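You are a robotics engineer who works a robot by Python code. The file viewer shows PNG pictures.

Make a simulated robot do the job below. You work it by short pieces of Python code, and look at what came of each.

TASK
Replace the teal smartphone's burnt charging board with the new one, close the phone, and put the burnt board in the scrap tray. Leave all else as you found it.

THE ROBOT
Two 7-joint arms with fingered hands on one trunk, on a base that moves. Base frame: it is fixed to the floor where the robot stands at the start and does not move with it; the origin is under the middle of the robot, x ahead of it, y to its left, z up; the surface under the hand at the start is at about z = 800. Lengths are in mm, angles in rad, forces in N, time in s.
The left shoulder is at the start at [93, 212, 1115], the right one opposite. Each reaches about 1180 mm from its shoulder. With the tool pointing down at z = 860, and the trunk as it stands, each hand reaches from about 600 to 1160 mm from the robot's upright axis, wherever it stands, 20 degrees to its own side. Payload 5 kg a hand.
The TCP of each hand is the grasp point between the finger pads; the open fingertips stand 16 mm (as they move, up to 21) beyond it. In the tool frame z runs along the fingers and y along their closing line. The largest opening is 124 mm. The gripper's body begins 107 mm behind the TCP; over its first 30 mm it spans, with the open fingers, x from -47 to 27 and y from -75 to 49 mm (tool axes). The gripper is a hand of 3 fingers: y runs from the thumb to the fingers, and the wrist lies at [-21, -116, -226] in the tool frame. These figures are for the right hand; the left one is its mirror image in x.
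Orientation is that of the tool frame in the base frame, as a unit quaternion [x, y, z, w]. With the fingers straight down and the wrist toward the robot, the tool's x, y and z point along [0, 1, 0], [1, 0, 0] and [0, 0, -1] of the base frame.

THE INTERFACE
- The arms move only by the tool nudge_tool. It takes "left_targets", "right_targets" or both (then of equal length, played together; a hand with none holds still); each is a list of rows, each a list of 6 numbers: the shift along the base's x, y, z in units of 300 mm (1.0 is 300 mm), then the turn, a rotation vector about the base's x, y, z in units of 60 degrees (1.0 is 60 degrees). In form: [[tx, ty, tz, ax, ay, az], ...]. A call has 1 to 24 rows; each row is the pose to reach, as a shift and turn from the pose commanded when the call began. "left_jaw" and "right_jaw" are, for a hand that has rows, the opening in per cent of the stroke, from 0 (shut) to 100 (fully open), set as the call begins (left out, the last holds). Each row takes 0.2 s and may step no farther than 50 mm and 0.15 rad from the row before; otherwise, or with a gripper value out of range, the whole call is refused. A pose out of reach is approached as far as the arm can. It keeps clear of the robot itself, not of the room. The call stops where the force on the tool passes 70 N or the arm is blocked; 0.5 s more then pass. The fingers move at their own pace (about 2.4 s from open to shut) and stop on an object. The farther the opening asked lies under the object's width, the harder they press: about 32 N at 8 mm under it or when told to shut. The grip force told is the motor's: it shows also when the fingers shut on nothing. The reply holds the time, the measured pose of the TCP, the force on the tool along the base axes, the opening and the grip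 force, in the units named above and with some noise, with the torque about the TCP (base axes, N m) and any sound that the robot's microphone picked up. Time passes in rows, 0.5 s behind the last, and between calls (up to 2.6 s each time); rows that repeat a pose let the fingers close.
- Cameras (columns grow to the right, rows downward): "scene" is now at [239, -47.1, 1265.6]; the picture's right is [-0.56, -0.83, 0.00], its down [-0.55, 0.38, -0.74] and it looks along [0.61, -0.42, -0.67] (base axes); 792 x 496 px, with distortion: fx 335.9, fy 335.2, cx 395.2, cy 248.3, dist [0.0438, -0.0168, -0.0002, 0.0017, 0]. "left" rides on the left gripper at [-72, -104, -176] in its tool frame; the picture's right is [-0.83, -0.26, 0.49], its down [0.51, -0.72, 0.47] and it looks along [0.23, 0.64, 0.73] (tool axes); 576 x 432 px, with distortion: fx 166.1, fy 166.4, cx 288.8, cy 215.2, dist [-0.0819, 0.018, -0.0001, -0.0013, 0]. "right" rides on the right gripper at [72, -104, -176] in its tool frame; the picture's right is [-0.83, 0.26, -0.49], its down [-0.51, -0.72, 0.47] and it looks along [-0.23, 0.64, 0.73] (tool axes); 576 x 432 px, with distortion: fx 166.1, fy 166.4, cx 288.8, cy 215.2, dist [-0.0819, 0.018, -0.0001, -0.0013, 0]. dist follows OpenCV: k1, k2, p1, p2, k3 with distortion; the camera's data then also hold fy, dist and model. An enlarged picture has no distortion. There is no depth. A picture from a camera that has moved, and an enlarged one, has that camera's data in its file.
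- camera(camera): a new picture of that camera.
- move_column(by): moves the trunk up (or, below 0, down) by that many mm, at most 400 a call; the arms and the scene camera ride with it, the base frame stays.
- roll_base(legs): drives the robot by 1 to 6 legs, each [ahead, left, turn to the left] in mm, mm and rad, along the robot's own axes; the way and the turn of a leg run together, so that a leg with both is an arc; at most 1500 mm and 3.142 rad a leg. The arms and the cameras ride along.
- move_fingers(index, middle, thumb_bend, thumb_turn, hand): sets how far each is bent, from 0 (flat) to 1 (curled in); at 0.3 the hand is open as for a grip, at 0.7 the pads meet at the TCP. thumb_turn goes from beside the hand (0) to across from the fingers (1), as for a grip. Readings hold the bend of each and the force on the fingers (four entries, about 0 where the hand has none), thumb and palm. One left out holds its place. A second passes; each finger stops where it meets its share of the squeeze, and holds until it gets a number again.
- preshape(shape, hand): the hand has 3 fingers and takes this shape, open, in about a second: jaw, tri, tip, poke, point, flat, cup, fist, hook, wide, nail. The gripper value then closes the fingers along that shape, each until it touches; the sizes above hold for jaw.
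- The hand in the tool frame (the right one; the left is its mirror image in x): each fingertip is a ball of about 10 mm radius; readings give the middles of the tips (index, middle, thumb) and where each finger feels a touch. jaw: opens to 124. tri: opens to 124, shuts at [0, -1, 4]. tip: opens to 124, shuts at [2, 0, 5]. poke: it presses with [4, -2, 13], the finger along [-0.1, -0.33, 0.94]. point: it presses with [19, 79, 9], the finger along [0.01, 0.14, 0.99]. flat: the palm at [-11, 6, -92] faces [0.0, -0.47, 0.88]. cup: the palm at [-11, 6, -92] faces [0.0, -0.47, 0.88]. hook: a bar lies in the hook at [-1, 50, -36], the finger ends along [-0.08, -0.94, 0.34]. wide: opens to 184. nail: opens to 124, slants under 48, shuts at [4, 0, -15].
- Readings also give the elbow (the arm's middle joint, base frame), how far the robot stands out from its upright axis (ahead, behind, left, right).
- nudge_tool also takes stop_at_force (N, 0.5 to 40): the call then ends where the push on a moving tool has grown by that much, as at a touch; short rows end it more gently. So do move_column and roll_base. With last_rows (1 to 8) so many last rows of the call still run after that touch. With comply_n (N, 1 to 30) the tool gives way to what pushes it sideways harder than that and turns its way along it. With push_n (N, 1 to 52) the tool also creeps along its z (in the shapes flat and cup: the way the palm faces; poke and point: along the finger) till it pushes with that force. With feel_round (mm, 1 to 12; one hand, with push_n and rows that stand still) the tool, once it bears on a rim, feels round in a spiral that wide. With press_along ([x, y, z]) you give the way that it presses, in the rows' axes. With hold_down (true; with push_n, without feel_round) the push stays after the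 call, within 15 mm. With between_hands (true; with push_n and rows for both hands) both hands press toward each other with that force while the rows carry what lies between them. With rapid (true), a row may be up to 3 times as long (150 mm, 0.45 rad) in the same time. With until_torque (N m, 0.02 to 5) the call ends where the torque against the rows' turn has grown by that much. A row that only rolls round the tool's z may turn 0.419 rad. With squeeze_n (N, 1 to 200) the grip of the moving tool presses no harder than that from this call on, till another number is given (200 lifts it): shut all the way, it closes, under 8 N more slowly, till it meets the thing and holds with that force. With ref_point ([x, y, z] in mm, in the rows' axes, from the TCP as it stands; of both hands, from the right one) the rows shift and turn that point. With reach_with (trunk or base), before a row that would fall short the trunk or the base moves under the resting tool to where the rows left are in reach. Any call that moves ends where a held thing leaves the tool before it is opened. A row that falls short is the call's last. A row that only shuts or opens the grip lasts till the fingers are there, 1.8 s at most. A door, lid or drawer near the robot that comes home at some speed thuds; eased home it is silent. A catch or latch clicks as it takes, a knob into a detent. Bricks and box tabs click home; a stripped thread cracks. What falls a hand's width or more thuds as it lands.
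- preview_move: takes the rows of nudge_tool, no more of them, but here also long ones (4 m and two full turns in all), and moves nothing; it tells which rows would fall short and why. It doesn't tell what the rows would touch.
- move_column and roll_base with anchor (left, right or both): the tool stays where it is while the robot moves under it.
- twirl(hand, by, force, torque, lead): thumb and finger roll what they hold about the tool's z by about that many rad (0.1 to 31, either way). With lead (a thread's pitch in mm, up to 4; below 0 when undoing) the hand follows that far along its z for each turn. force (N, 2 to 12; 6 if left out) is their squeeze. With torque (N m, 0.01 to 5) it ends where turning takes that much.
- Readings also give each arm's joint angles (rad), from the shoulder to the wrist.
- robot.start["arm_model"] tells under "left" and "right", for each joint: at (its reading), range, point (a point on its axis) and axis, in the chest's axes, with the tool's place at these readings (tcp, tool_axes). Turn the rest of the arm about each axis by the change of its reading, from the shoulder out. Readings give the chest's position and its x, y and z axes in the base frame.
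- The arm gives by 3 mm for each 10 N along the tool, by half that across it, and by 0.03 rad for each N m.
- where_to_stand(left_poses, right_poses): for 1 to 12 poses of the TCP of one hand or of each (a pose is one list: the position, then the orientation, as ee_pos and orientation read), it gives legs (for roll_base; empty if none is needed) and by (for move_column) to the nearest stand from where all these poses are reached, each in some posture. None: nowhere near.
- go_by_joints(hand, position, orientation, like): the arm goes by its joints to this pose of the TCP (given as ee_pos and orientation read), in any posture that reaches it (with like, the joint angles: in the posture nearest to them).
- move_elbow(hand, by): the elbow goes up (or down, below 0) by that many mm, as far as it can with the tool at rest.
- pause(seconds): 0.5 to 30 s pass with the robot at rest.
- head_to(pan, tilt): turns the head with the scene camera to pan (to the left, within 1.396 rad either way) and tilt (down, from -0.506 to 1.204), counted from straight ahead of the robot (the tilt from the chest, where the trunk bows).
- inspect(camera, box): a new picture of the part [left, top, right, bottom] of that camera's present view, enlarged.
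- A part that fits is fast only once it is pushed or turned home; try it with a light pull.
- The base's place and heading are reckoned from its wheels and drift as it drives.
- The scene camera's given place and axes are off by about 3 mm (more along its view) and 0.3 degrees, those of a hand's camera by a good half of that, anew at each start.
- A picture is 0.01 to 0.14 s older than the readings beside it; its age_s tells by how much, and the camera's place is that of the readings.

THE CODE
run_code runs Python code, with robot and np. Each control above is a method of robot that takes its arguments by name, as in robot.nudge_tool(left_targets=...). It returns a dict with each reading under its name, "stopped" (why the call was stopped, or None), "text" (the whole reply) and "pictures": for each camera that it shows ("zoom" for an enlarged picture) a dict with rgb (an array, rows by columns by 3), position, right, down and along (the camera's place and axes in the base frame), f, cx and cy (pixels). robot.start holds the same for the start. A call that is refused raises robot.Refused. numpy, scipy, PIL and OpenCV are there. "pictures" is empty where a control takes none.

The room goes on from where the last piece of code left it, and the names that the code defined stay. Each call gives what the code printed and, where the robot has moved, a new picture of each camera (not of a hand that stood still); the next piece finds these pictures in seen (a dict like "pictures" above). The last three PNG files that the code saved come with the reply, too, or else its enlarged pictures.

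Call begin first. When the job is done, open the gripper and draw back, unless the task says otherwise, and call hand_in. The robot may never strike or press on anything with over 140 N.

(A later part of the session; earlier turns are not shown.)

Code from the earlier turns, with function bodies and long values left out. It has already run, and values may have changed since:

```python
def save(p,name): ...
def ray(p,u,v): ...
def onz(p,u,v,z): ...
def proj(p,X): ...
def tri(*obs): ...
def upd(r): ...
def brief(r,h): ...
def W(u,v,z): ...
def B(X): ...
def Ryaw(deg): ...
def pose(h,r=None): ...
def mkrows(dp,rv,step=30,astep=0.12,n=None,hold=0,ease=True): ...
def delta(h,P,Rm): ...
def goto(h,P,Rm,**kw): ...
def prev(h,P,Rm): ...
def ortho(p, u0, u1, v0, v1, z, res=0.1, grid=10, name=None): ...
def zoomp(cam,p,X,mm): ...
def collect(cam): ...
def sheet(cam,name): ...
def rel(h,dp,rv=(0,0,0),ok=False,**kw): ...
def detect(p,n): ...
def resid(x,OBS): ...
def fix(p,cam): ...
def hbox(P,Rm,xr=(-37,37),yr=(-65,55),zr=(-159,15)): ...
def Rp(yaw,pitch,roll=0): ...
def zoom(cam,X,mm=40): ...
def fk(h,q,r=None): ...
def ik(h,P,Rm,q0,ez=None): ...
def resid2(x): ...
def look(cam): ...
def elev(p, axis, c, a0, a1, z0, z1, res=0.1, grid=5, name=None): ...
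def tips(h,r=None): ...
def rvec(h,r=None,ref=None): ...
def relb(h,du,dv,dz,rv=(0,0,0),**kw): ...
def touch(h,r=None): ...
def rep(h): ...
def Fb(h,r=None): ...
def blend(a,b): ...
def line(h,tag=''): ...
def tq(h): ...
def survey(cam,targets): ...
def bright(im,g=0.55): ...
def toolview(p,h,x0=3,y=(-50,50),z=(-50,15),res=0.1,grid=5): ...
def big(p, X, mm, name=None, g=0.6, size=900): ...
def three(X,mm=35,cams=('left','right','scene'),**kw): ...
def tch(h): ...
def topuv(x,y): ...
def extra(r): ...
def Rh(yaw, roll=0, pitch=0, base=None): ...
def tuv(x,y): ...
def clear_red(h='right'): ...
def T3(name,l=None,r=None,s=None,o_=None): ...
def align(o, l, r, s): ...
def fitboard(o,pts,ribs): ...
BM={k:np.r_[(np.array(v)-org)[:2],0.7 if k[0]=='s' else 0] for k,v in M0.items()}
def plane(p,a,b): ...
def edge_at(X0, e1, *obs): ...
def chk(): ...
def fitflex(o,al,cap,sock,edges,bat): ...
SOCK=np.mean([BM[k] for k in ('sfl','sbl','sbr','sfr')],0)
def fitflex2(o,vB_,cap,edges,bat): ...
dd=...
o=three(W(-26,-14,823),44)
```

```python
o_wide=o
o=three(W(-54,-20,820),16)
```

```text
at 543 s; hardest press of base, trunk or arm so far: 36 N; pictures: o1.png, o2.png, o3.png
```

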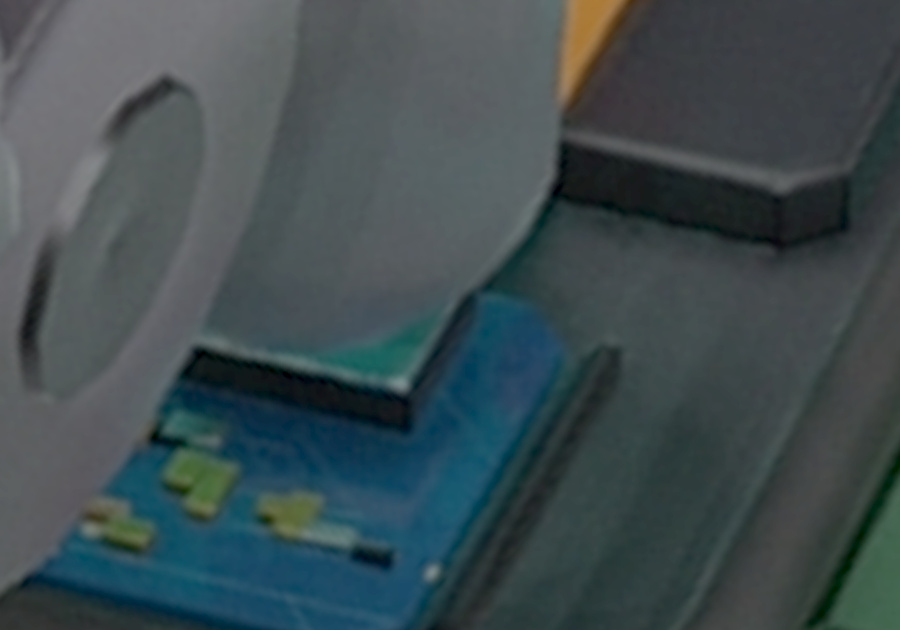

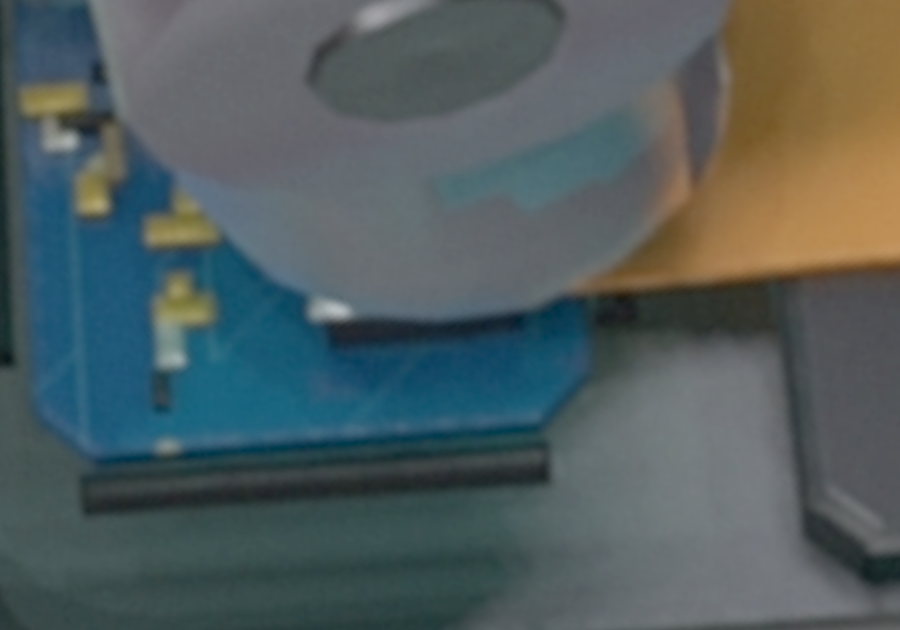

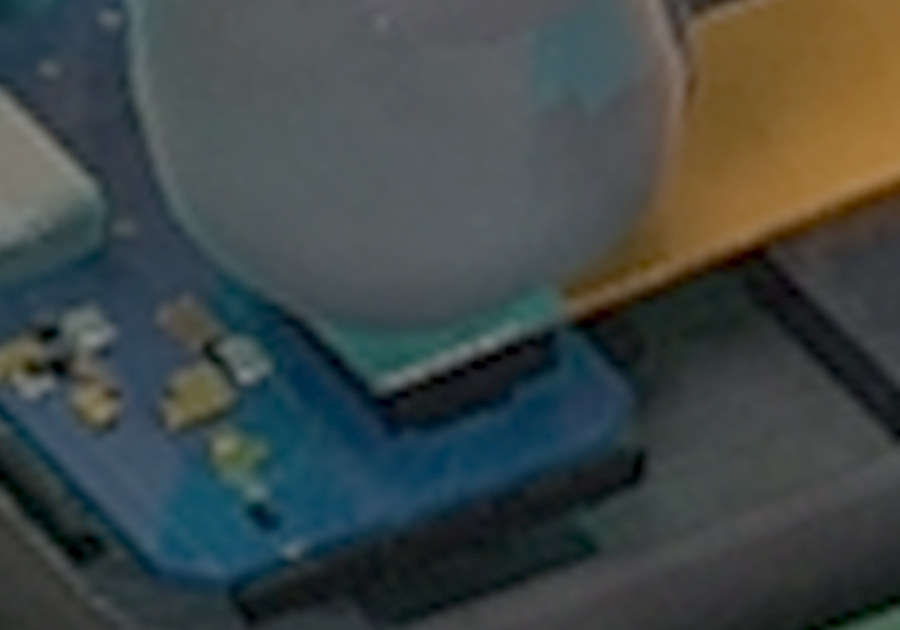

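```python
oa=align(o,(433,572),(168,447),(292,551))
a=T3('via',(433,572),(168,447),(292,551),o_=oa); b=T3('cap',(409,386),(312,318),(380,388),o_=oa)
print('offset',(b-a-(SOCK-BM['vD']+[-4,-6.5,2.8])).round(2))
o=o_wide
dd=fitflex(o,((566,462),(372,513),(430,492)),
 [((390,547),(145,479),(214,492))],[((566,462),(372,513),(430,492))],
 [(((497,150),(568,42)),((275,320),(790,152)),((327,354),(745,179))),(((453,433),(605,165)),((247,444),(770,269)),((282,461),(768,258)))],
 (((566,462),(690,205)),((372,513),(860,350)),((430,492),(850,322))))
```

```text
via [-64.32 -23.2  817.22] [0.0, 0.0, 0.0]
cap [-58.91 -20.22 820.52] [0.04, 0.05, 0.06]
offset [-0.11  0.61 -0.2 ]
cap [([-58.4, -20.1, 820.1], 0.48)]
sock [([-39.5, -30.0, 818.7], 0.0)]
cap - socket [-18.91   9.96   1.42]
[[-45.0, -6.31, 818.87, 0.19], [5.0, -6.69, 821.41, 0.1]]
[[-45.0, -19.42, 820.0, 0.13], [5.0, -18.98, 821.42, 0.0]]
[[-45.0, -30.15, 818.72, 0.03], [5.0, -28.91, 818.3, 0.21]]
yaw vs battery -1.38  slope 2.76  roll -2.71 strip over battery [0.71 3.12]
at 543 s; hardest press of base, trunk or arm so far: 36 N; pictures: none, as the robot has not moved
```

```python
r=relb('left',0,0,0,n=1,hold=11,quiet=True,push_n=8,press_along=[0,0,-1],hold_down=True,ok=True); line('left'); tch('left'); line('right'); tch('right'); print(extra(r))
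o=three(W(-26,-14,823),44)
```

```text
[-57.8 -10.7 830.7] F [0.2 0.1 7.5] w 0.0 g 0.1 [8.5, 0.0, 0.0] ['left_still pressing with: 8'] 
     touch [[-6.9, 4.0, 14.6], None, None] tips [[-3.9, 2.3, 4.6], [-8.0, -4.2, -51.1]] T [-0.04 -0.13  0.04]
 [ 18.4  -8.9 815. ] F [ 0.2 -0.  -1.1] w 9.9 g 0.0 [0.1, 0.1, 1.4] ['left_still pressing with: 8'] 
     touch [None, None, [9.2, -10.8, -5.8]] tips [[6.5, 14.7, -14.4], [3.0, -15.1, -16.7]] T [ 0.03  0.04 -0.01]
['left_still pressing with: 8']
at 545 s; hardest press of base, trunk or arm so far: 36 N; pictures: scene, o1.png, o2.png, o3.png
```

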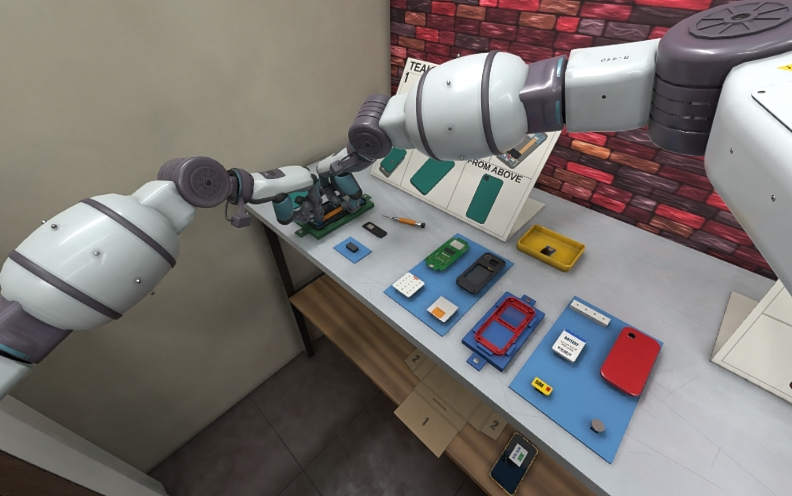

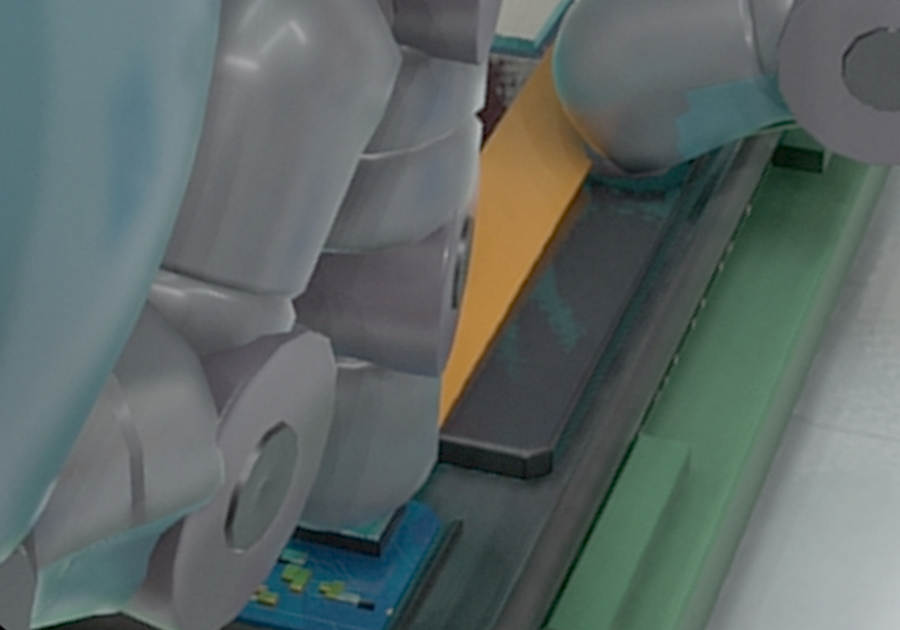

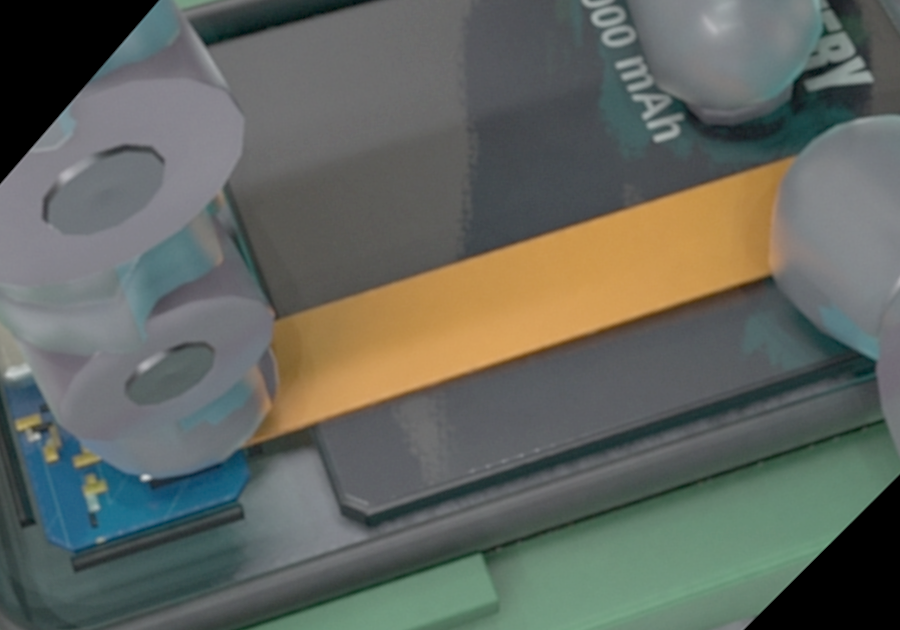

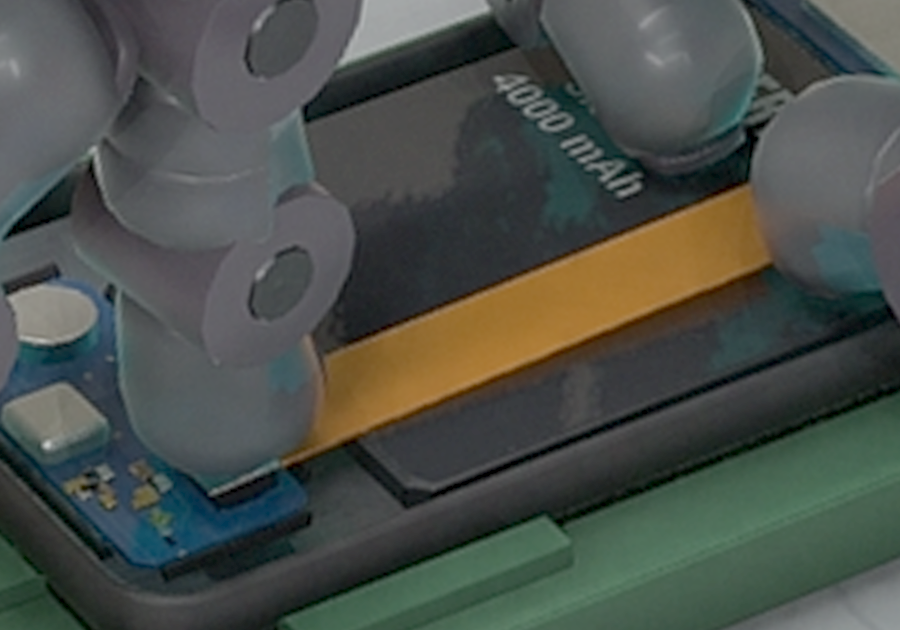

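```python
relb('right',14,-4.5,-0.3,n=8,hold=1,quiet=True); line('right'); tch('right'); line('left')
o=three(W(-10,-14,823),56)
```

```text
[ 33.2 -13.8 815.4] F [-0.5  0.5 -0.9] w 9.9 g 0.0 [0.0, 0.0, 0.9] ['left_still pressing with: 8'] 
     touch [None, None, [-0.8, -9.4, -5.6]] tips [[6.5, 14.7, -14.4], [1.3, -15.6, -15.8]] T [0.06 0.01 0.  ]
 [-57.2 -10.8 831.1] F [1.7 0.4 8.4] w 0.0 g 0.1 [8.3, 0.0, 0.0] ['left_still pressing with: 8']
at 547 s; hardest press of base, trunk or arm so far: 36 N; pictures: scene, right, o1.png, o2.png, o3.png
```

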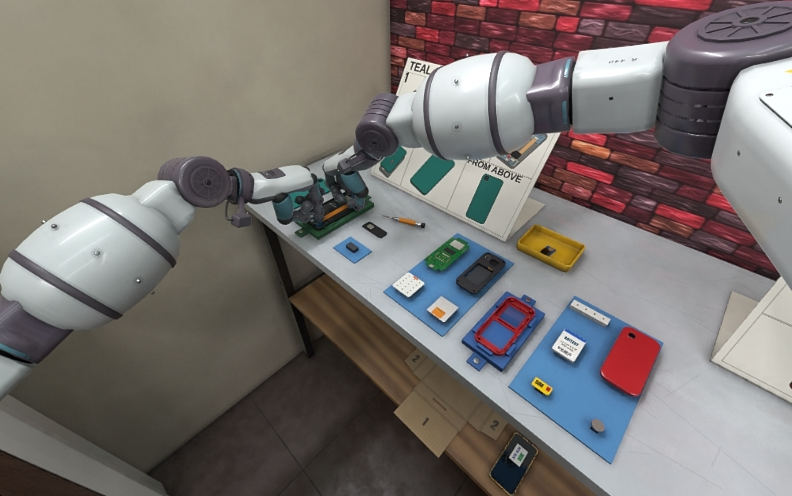

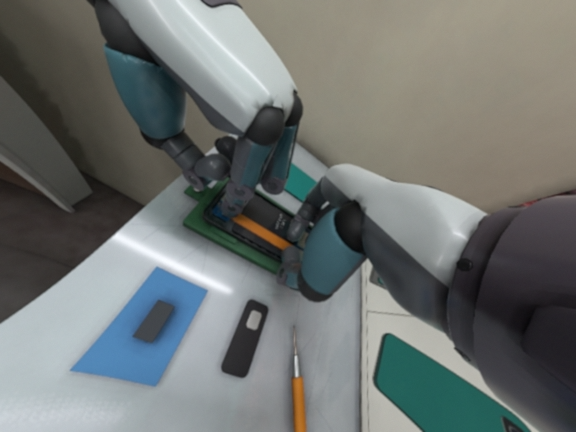

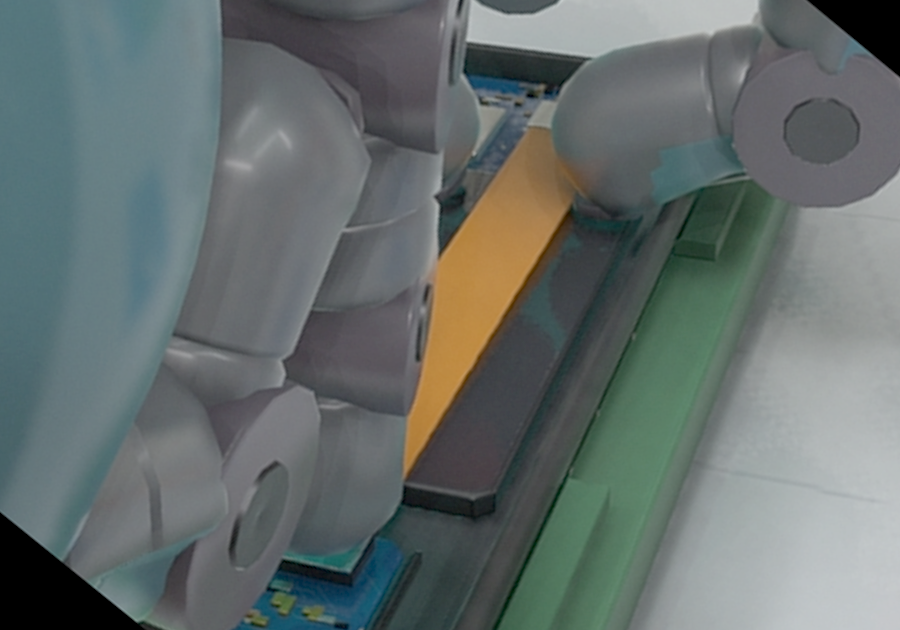

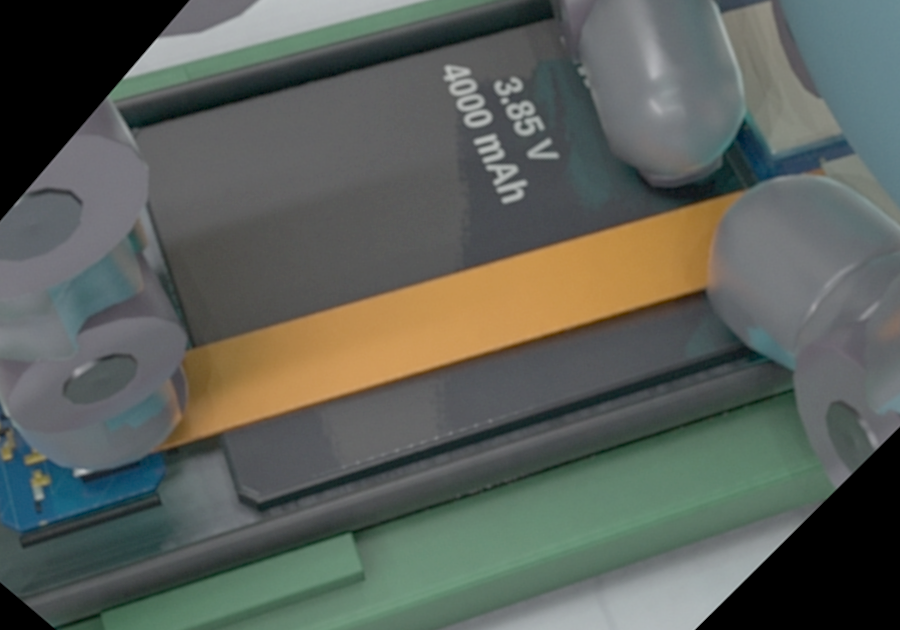

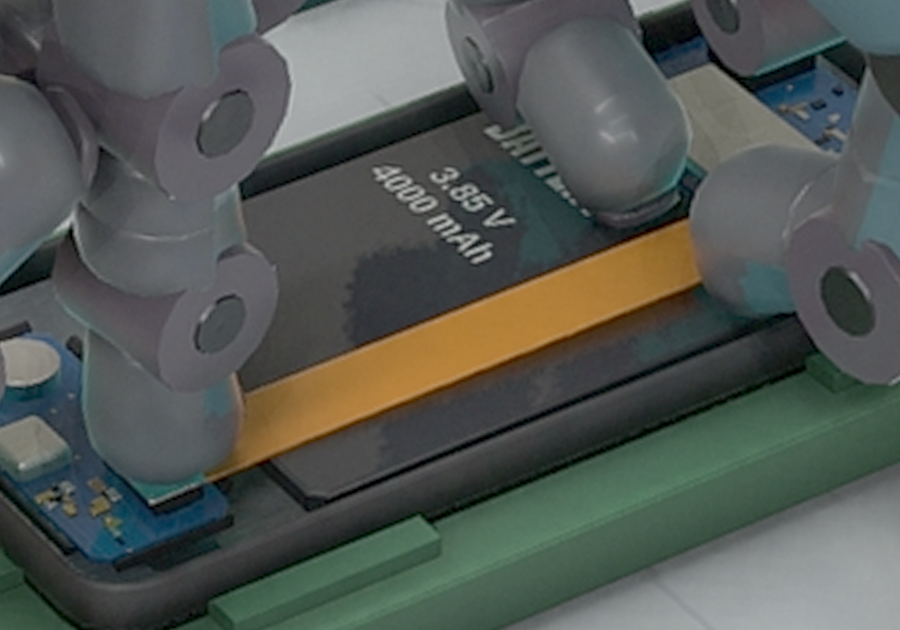

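```python
relb('right',-14,-2.5,0,n=7,hold=1,quiet=True); line('right'); tch('right'); line('left')
o=three(W(-10,-14,823),56)
```

```text
[ 18.8 -16.4 815.3] F [-0.6 -0.1 -0.2] w 10.5 g 0.1 [0.0, 0.0, 1.2] ['left_still pressing with: 8'] 
     touch [None, None, [2.0, -8.9, -6.3]] tips [[6.5, 14.7, -14.4], [3.0, -15.9, -16.2]] T [-0.01  0.01  0.  ]
 [-57.6 -10.8 831.6] F [ 0.2 -0.4  9.1] w 0.0 g 0.1 [9.0, 0.1, 0.1] ['left_still pressing with: 8']
at 549 s; hardest press of base, trunk or arm so far: 36 N; pictures: scene, right, o1.png, o2.png, o3.png
```

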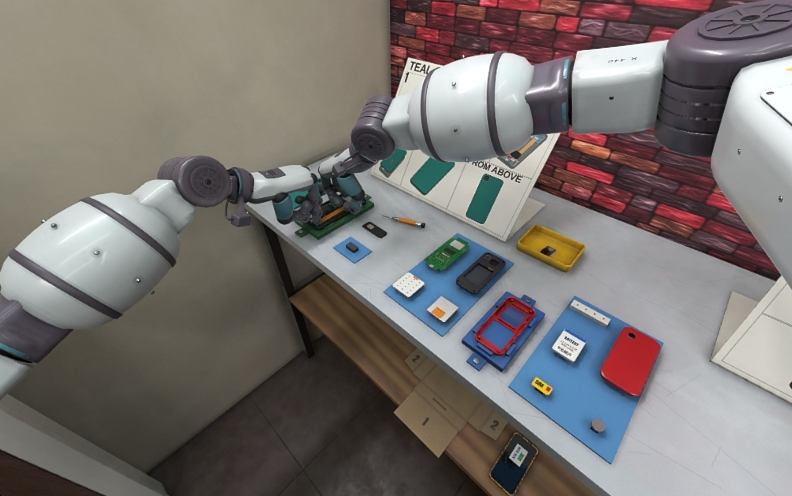

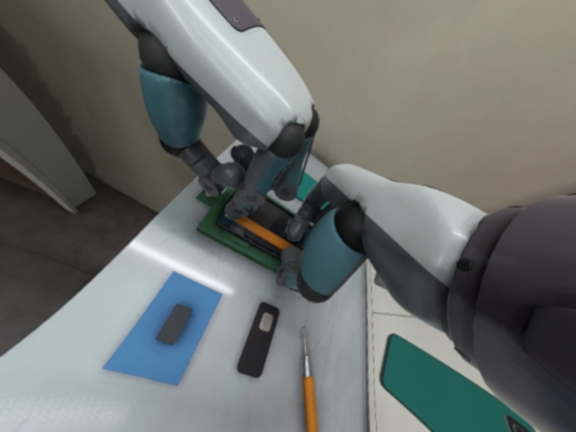

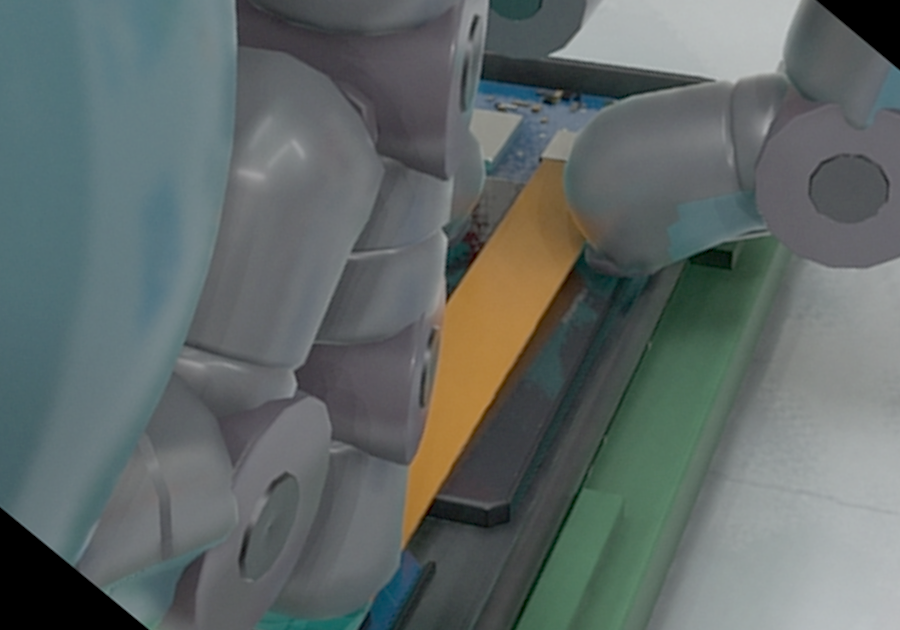

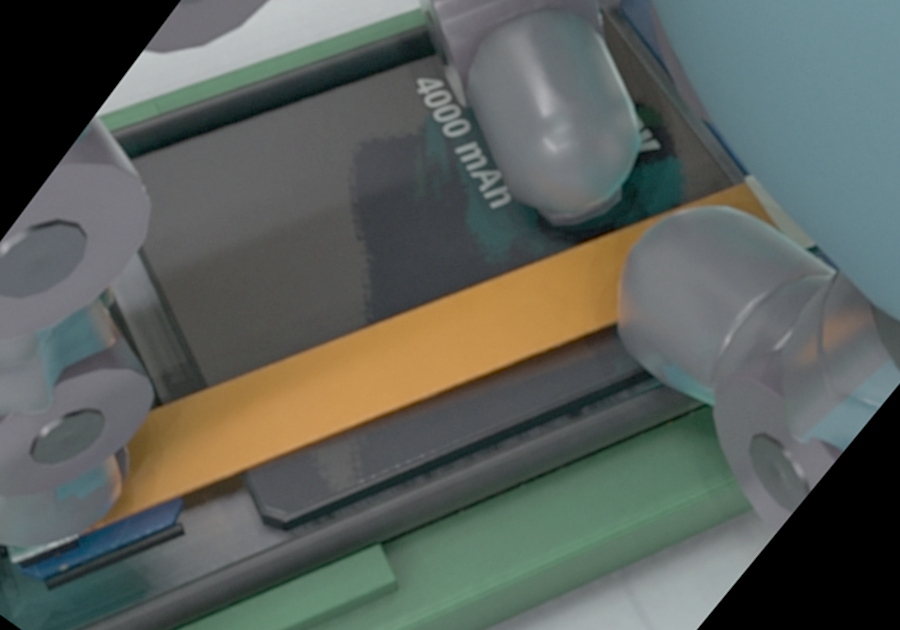

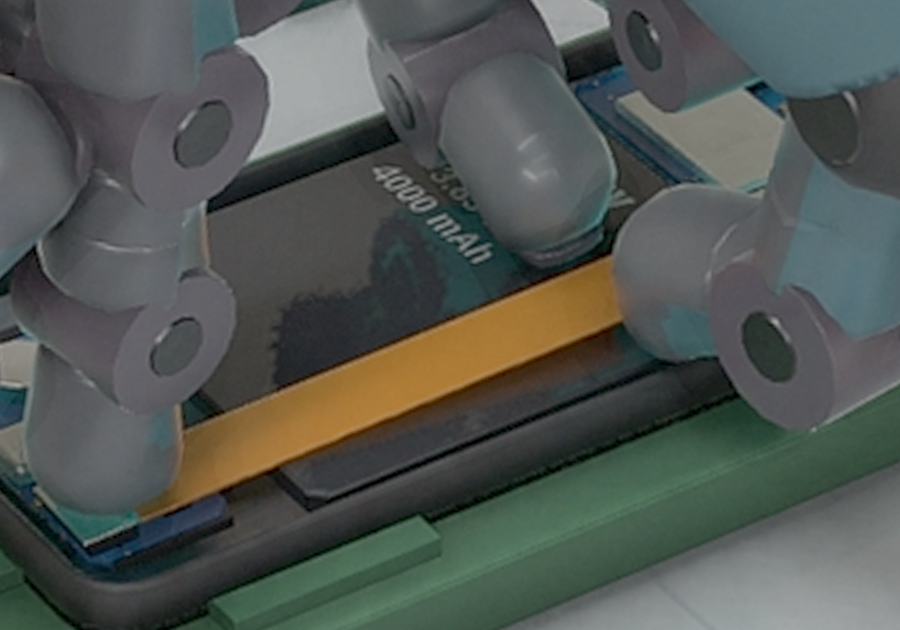

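```python
tch('left')
relb('left',0,0,14,n=2,hold=1,quiet=True); line('left'); tch('left'); line('right'); tch('right')
relb('left',-25,0,18,n=3,hold=0,quiet=True)
o=three(W(-14,-14,823),62)
```

```text
touch [[-10.4, -5.2, 12.0], None, None] tips [[-6.1, -7.1, 0.6], [-8.0, -4.2, -51.1]] T [-0.09 -0.01  0.05]
 [-56.8 -10.6 840. ] F [0.1 1.  0. ] w 0.0 g 0.0 [0.1, 0.0, 0.1]  
     touch None tips [[-3.9, 0.9, 4.3], [-8.0, -4.2, -51.1]] T [-0.01  0.01 -0.06]
 [ 17.8 -16.9 814.7] F [ 0.4 -1.  -0.8] w 9.9 g 0.0 [0.1, 0.1, 0.0]  
     touch None tips [[6.5, 14.7, -14.4], [3.2, -14.6, -17.2]] T [-0.01 -0.03  0.02]
at 551 s; hardest press of base, trunk or arm so far: 36 N; pictures: scene, left, o1.png, o2.png, o3.png
```

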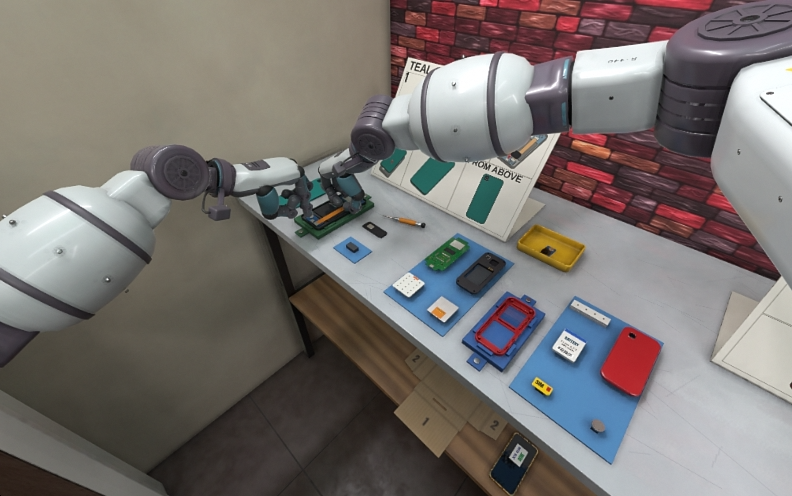

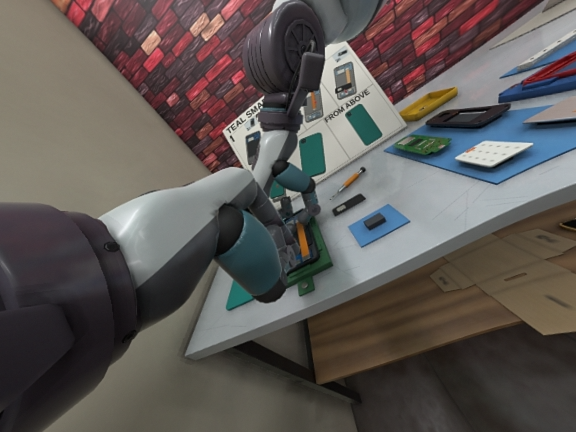

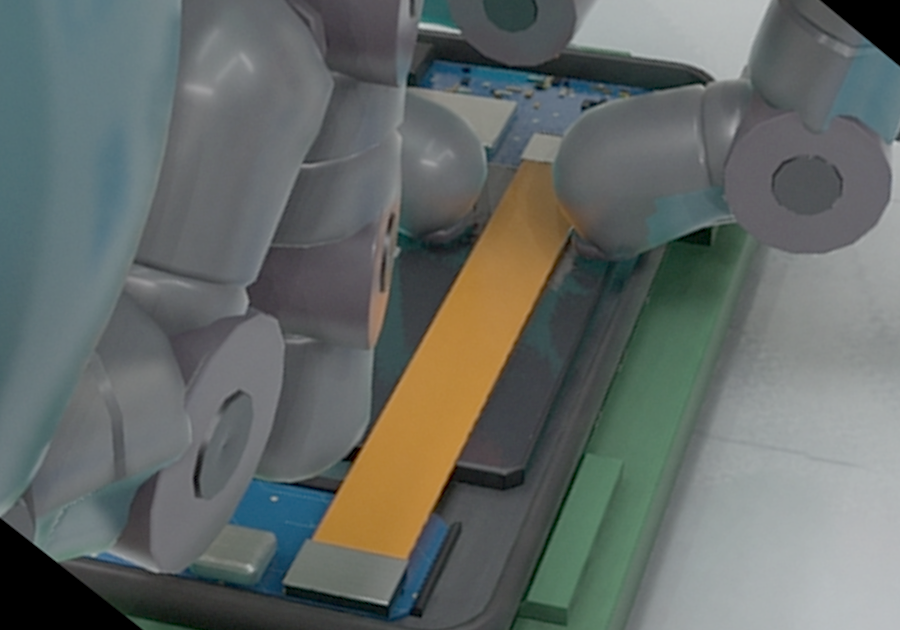

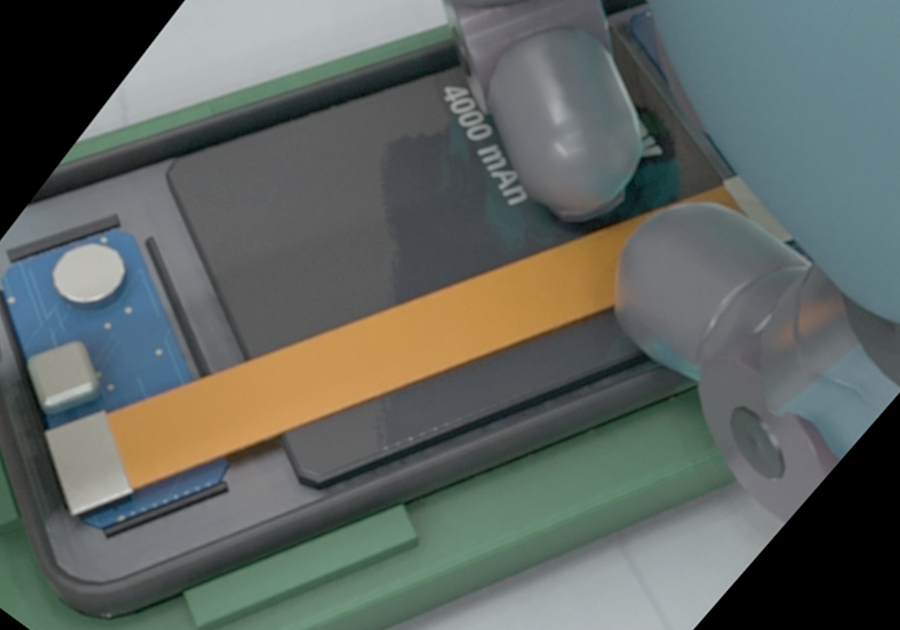

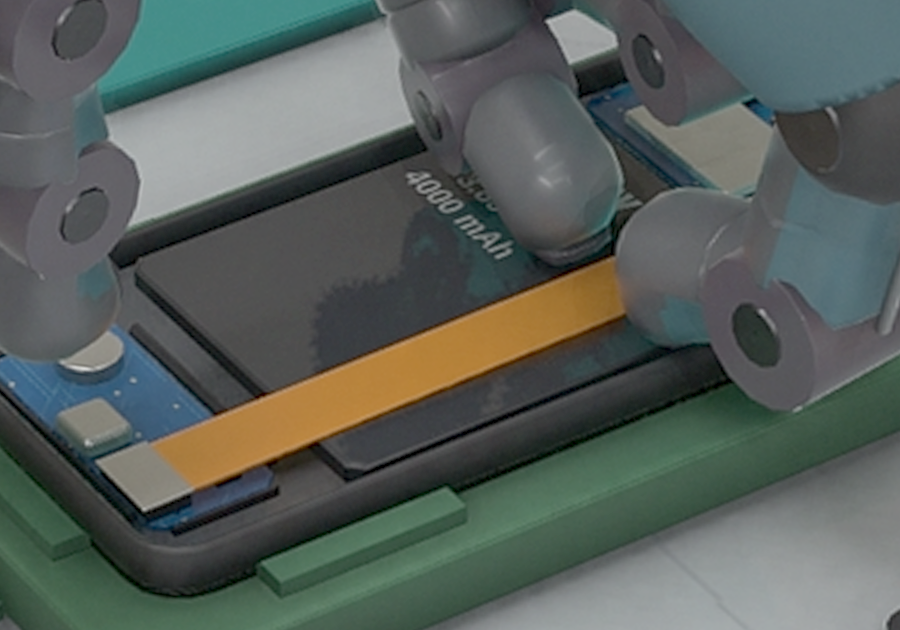

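```python
o=three(W(-56,-14,820),22)
```

```text
at 551 s; hardest press of base, trunk or arm so far: 36 N; pictures: o1.png, o2.png, o3.png
```

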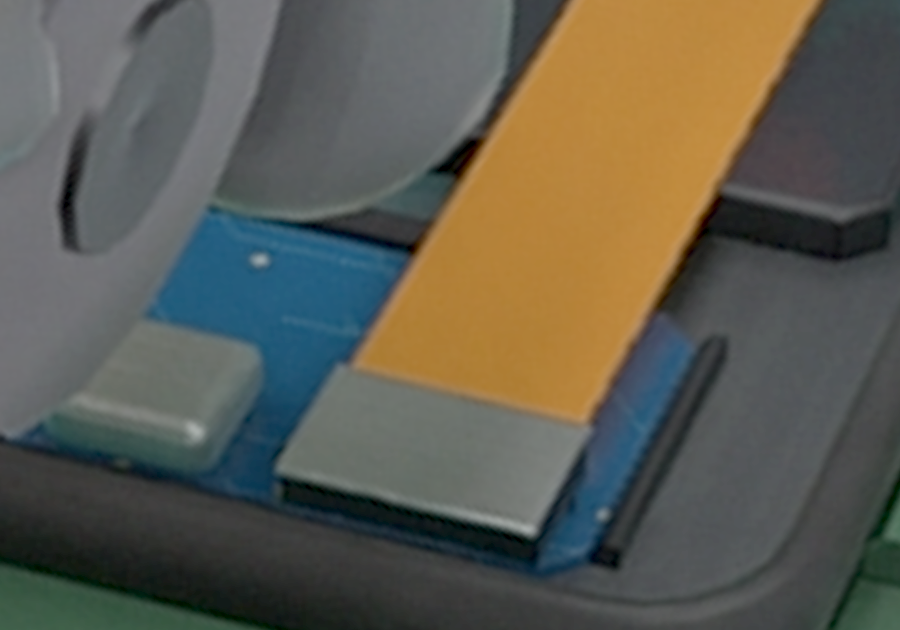

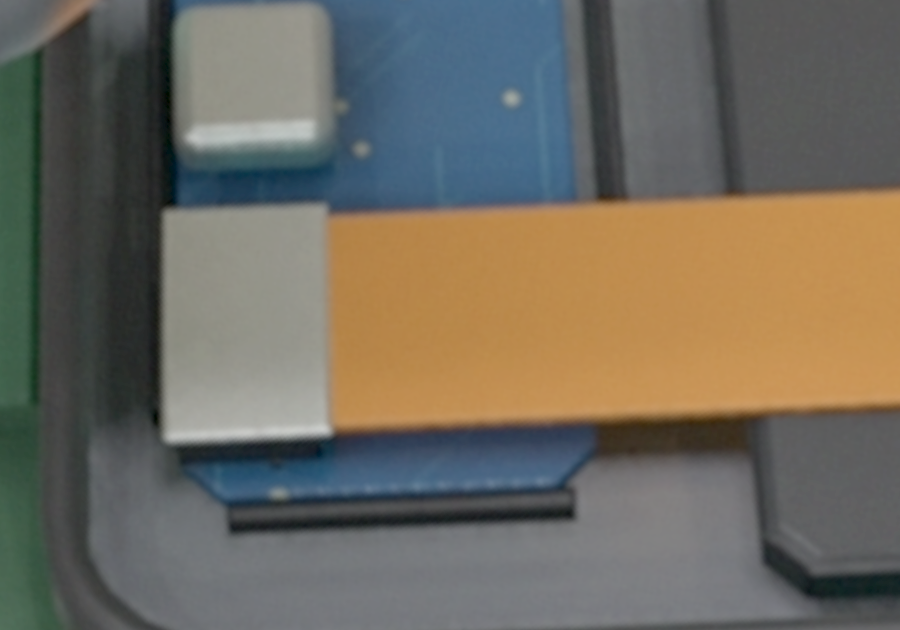

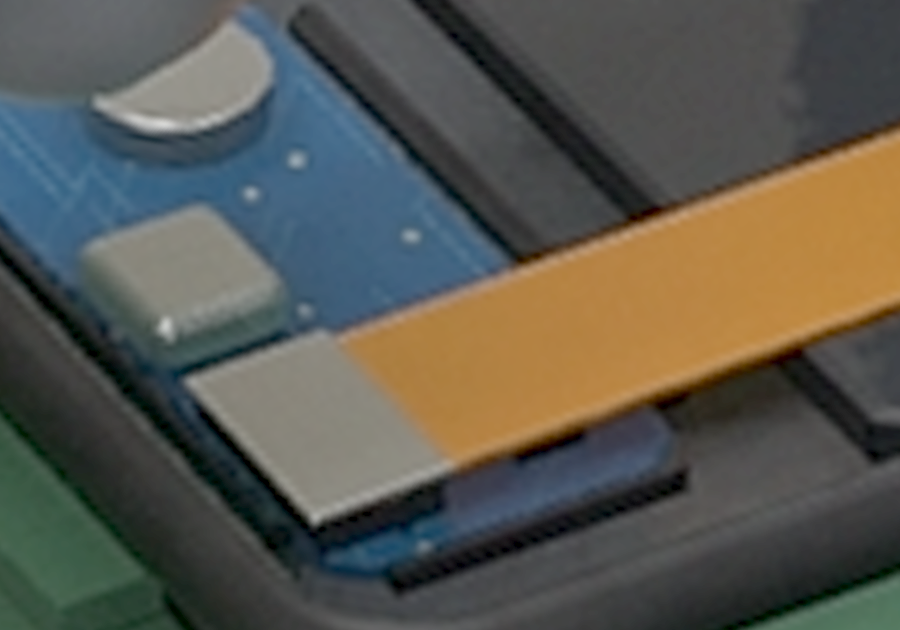

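```python
oa=align(o,(260,261),(512,98),(411,236)); K=dict(o_=oa)
vC=T3('vC',(260,261),(512,98),(411,236),**K); vD=T3('vD',(603,514),(279,494),(424,546),**K)
cs=[T3('c',(275,470),(162,208),(183,380),**K),T3('c',(341,364),(327,203),(326,330),**K),T3('c',(591,425),(332,434),(455,465),**K),T3('c',(535,530),(164,439),(314,519),**K)]
cc=np.mean(cs,0)
print('offset from seat',(cc-(vC+SOCK-BM['vC']+[0,0,2.8])).round(2),(cc-(vD+SOCK-BM['vD']+[0,0,2.8])).round(2))
o=three(W(25,-14,822),25)
```

```text
vC [-52.43  -1.57 818.38] [0.0, 0.0, 0.0]
vD [-64.8  -24.12 818.62] [0.07, 0.13, 0.13]
c [-70.06  -9.49 821.29] [0.09, 0.08, 0.09]
c [-61.99  -9.67 821.46] [0.04, 0.06, 0.02]
c [-62.15 -22.57 821.53] [0.08, 0.17, 0.13]
c [-70.08 -22.55 821.42] [0.04, 0.06, 0.03]
offset from seat [-10.46  -0.67  -0.46] [-10.79  -0.82  -0.69]
at 551 s; hardest press of base, trunk or arm so far: 36 N; pictures: o1.png, o2.png, o3.png
```

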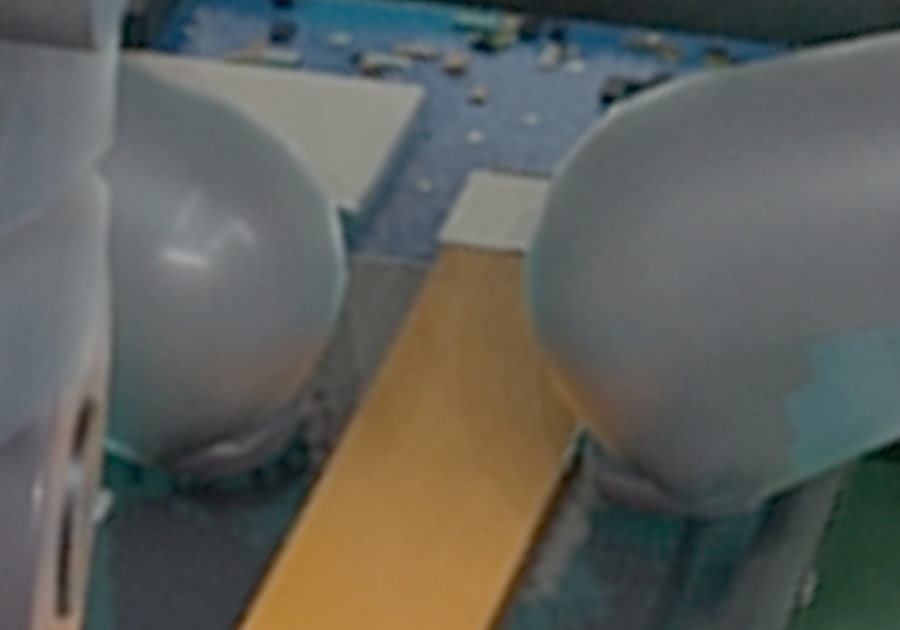

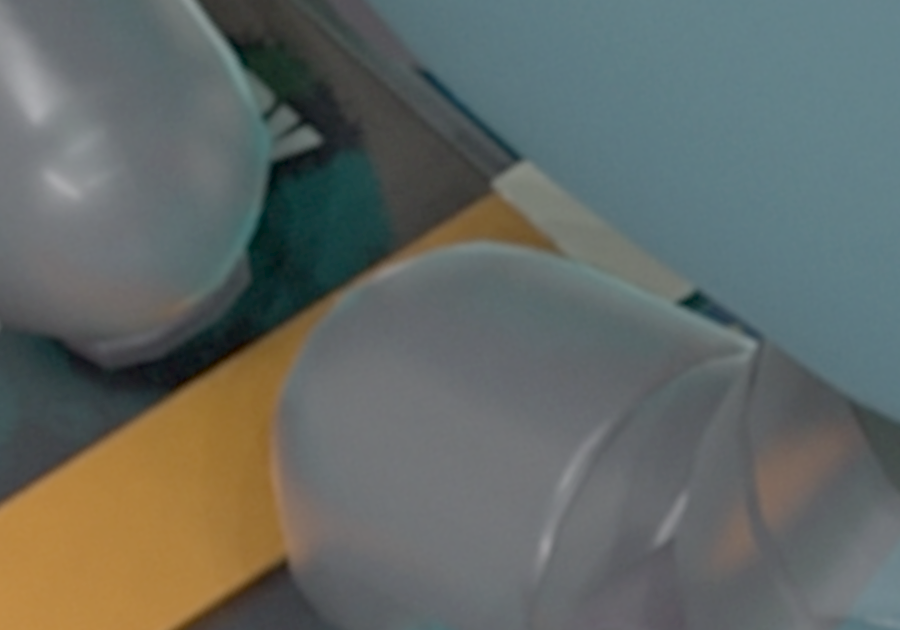

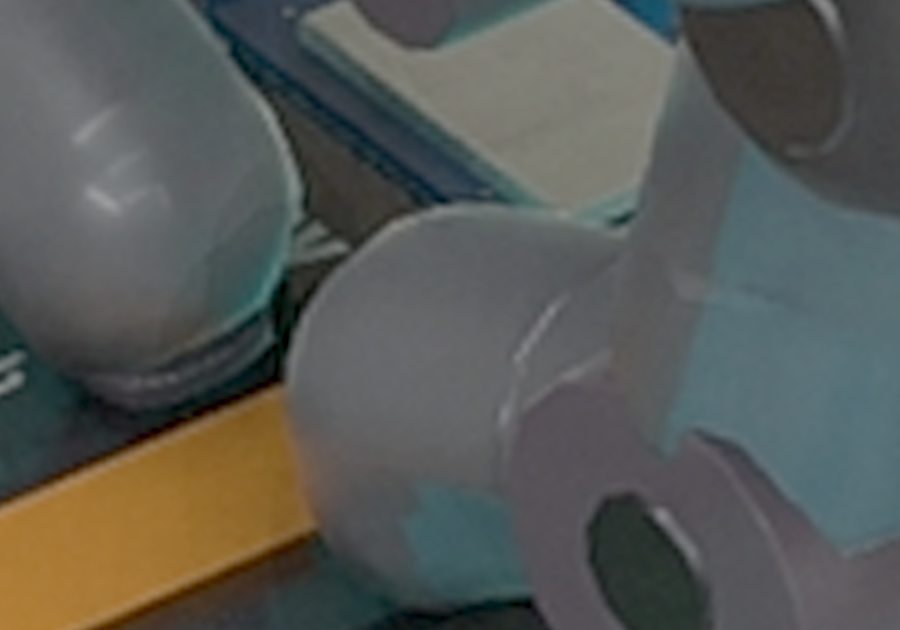

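```python
relb('right',0,-0.8,0.3,n=1,hold=0,quiet=True); line('right'); tch('right')
relb('right',0,0,4.5,n=2,hold=0,quiet=True); line('right'); tch('right')
relb('right',18,0,0,n=3,hold=1,jaw=11,quiet=True); line('right'); tch('right')
o=three(W(35,-14,822),25)
```

```text
[ 19.  -17.3 815.4] F [ 0.  -0.7  1.1] w 9.9 g 0.0 [0.0, 0.1, 0.0]  
     touch None tips [[6.5, 14.7, -14.4], [3.2, -14.6, -17.2]] T [-0.   -0.02  0.01]
 [ 19.4 -15.6 818.8] F [-0.4 -0.  -0.3] w 9.9 g 0.0 [0.0, 0.0, 0.1]  
     touch None tips [[6.5, 14.7, -14.4], [3.2, -14.6, -17.2]] T [ 0.01 -0.02  0.  ]
 [ 35.8 -14.7 818.6] F [ 0.2 -0.2  0. ] w 13.4 g 0.0 [0.0, 0.0, 0.0]  
     touch None tips [[5.8, 17.2, -14.4], [2.7, -17.9, -17.1]] T [-0.01  0.03  0.01]
at 554 s; hardest press of base, trunk or arm so far: 36 N; pictures: scene, right, o1.png, o2.png, o3.png
```

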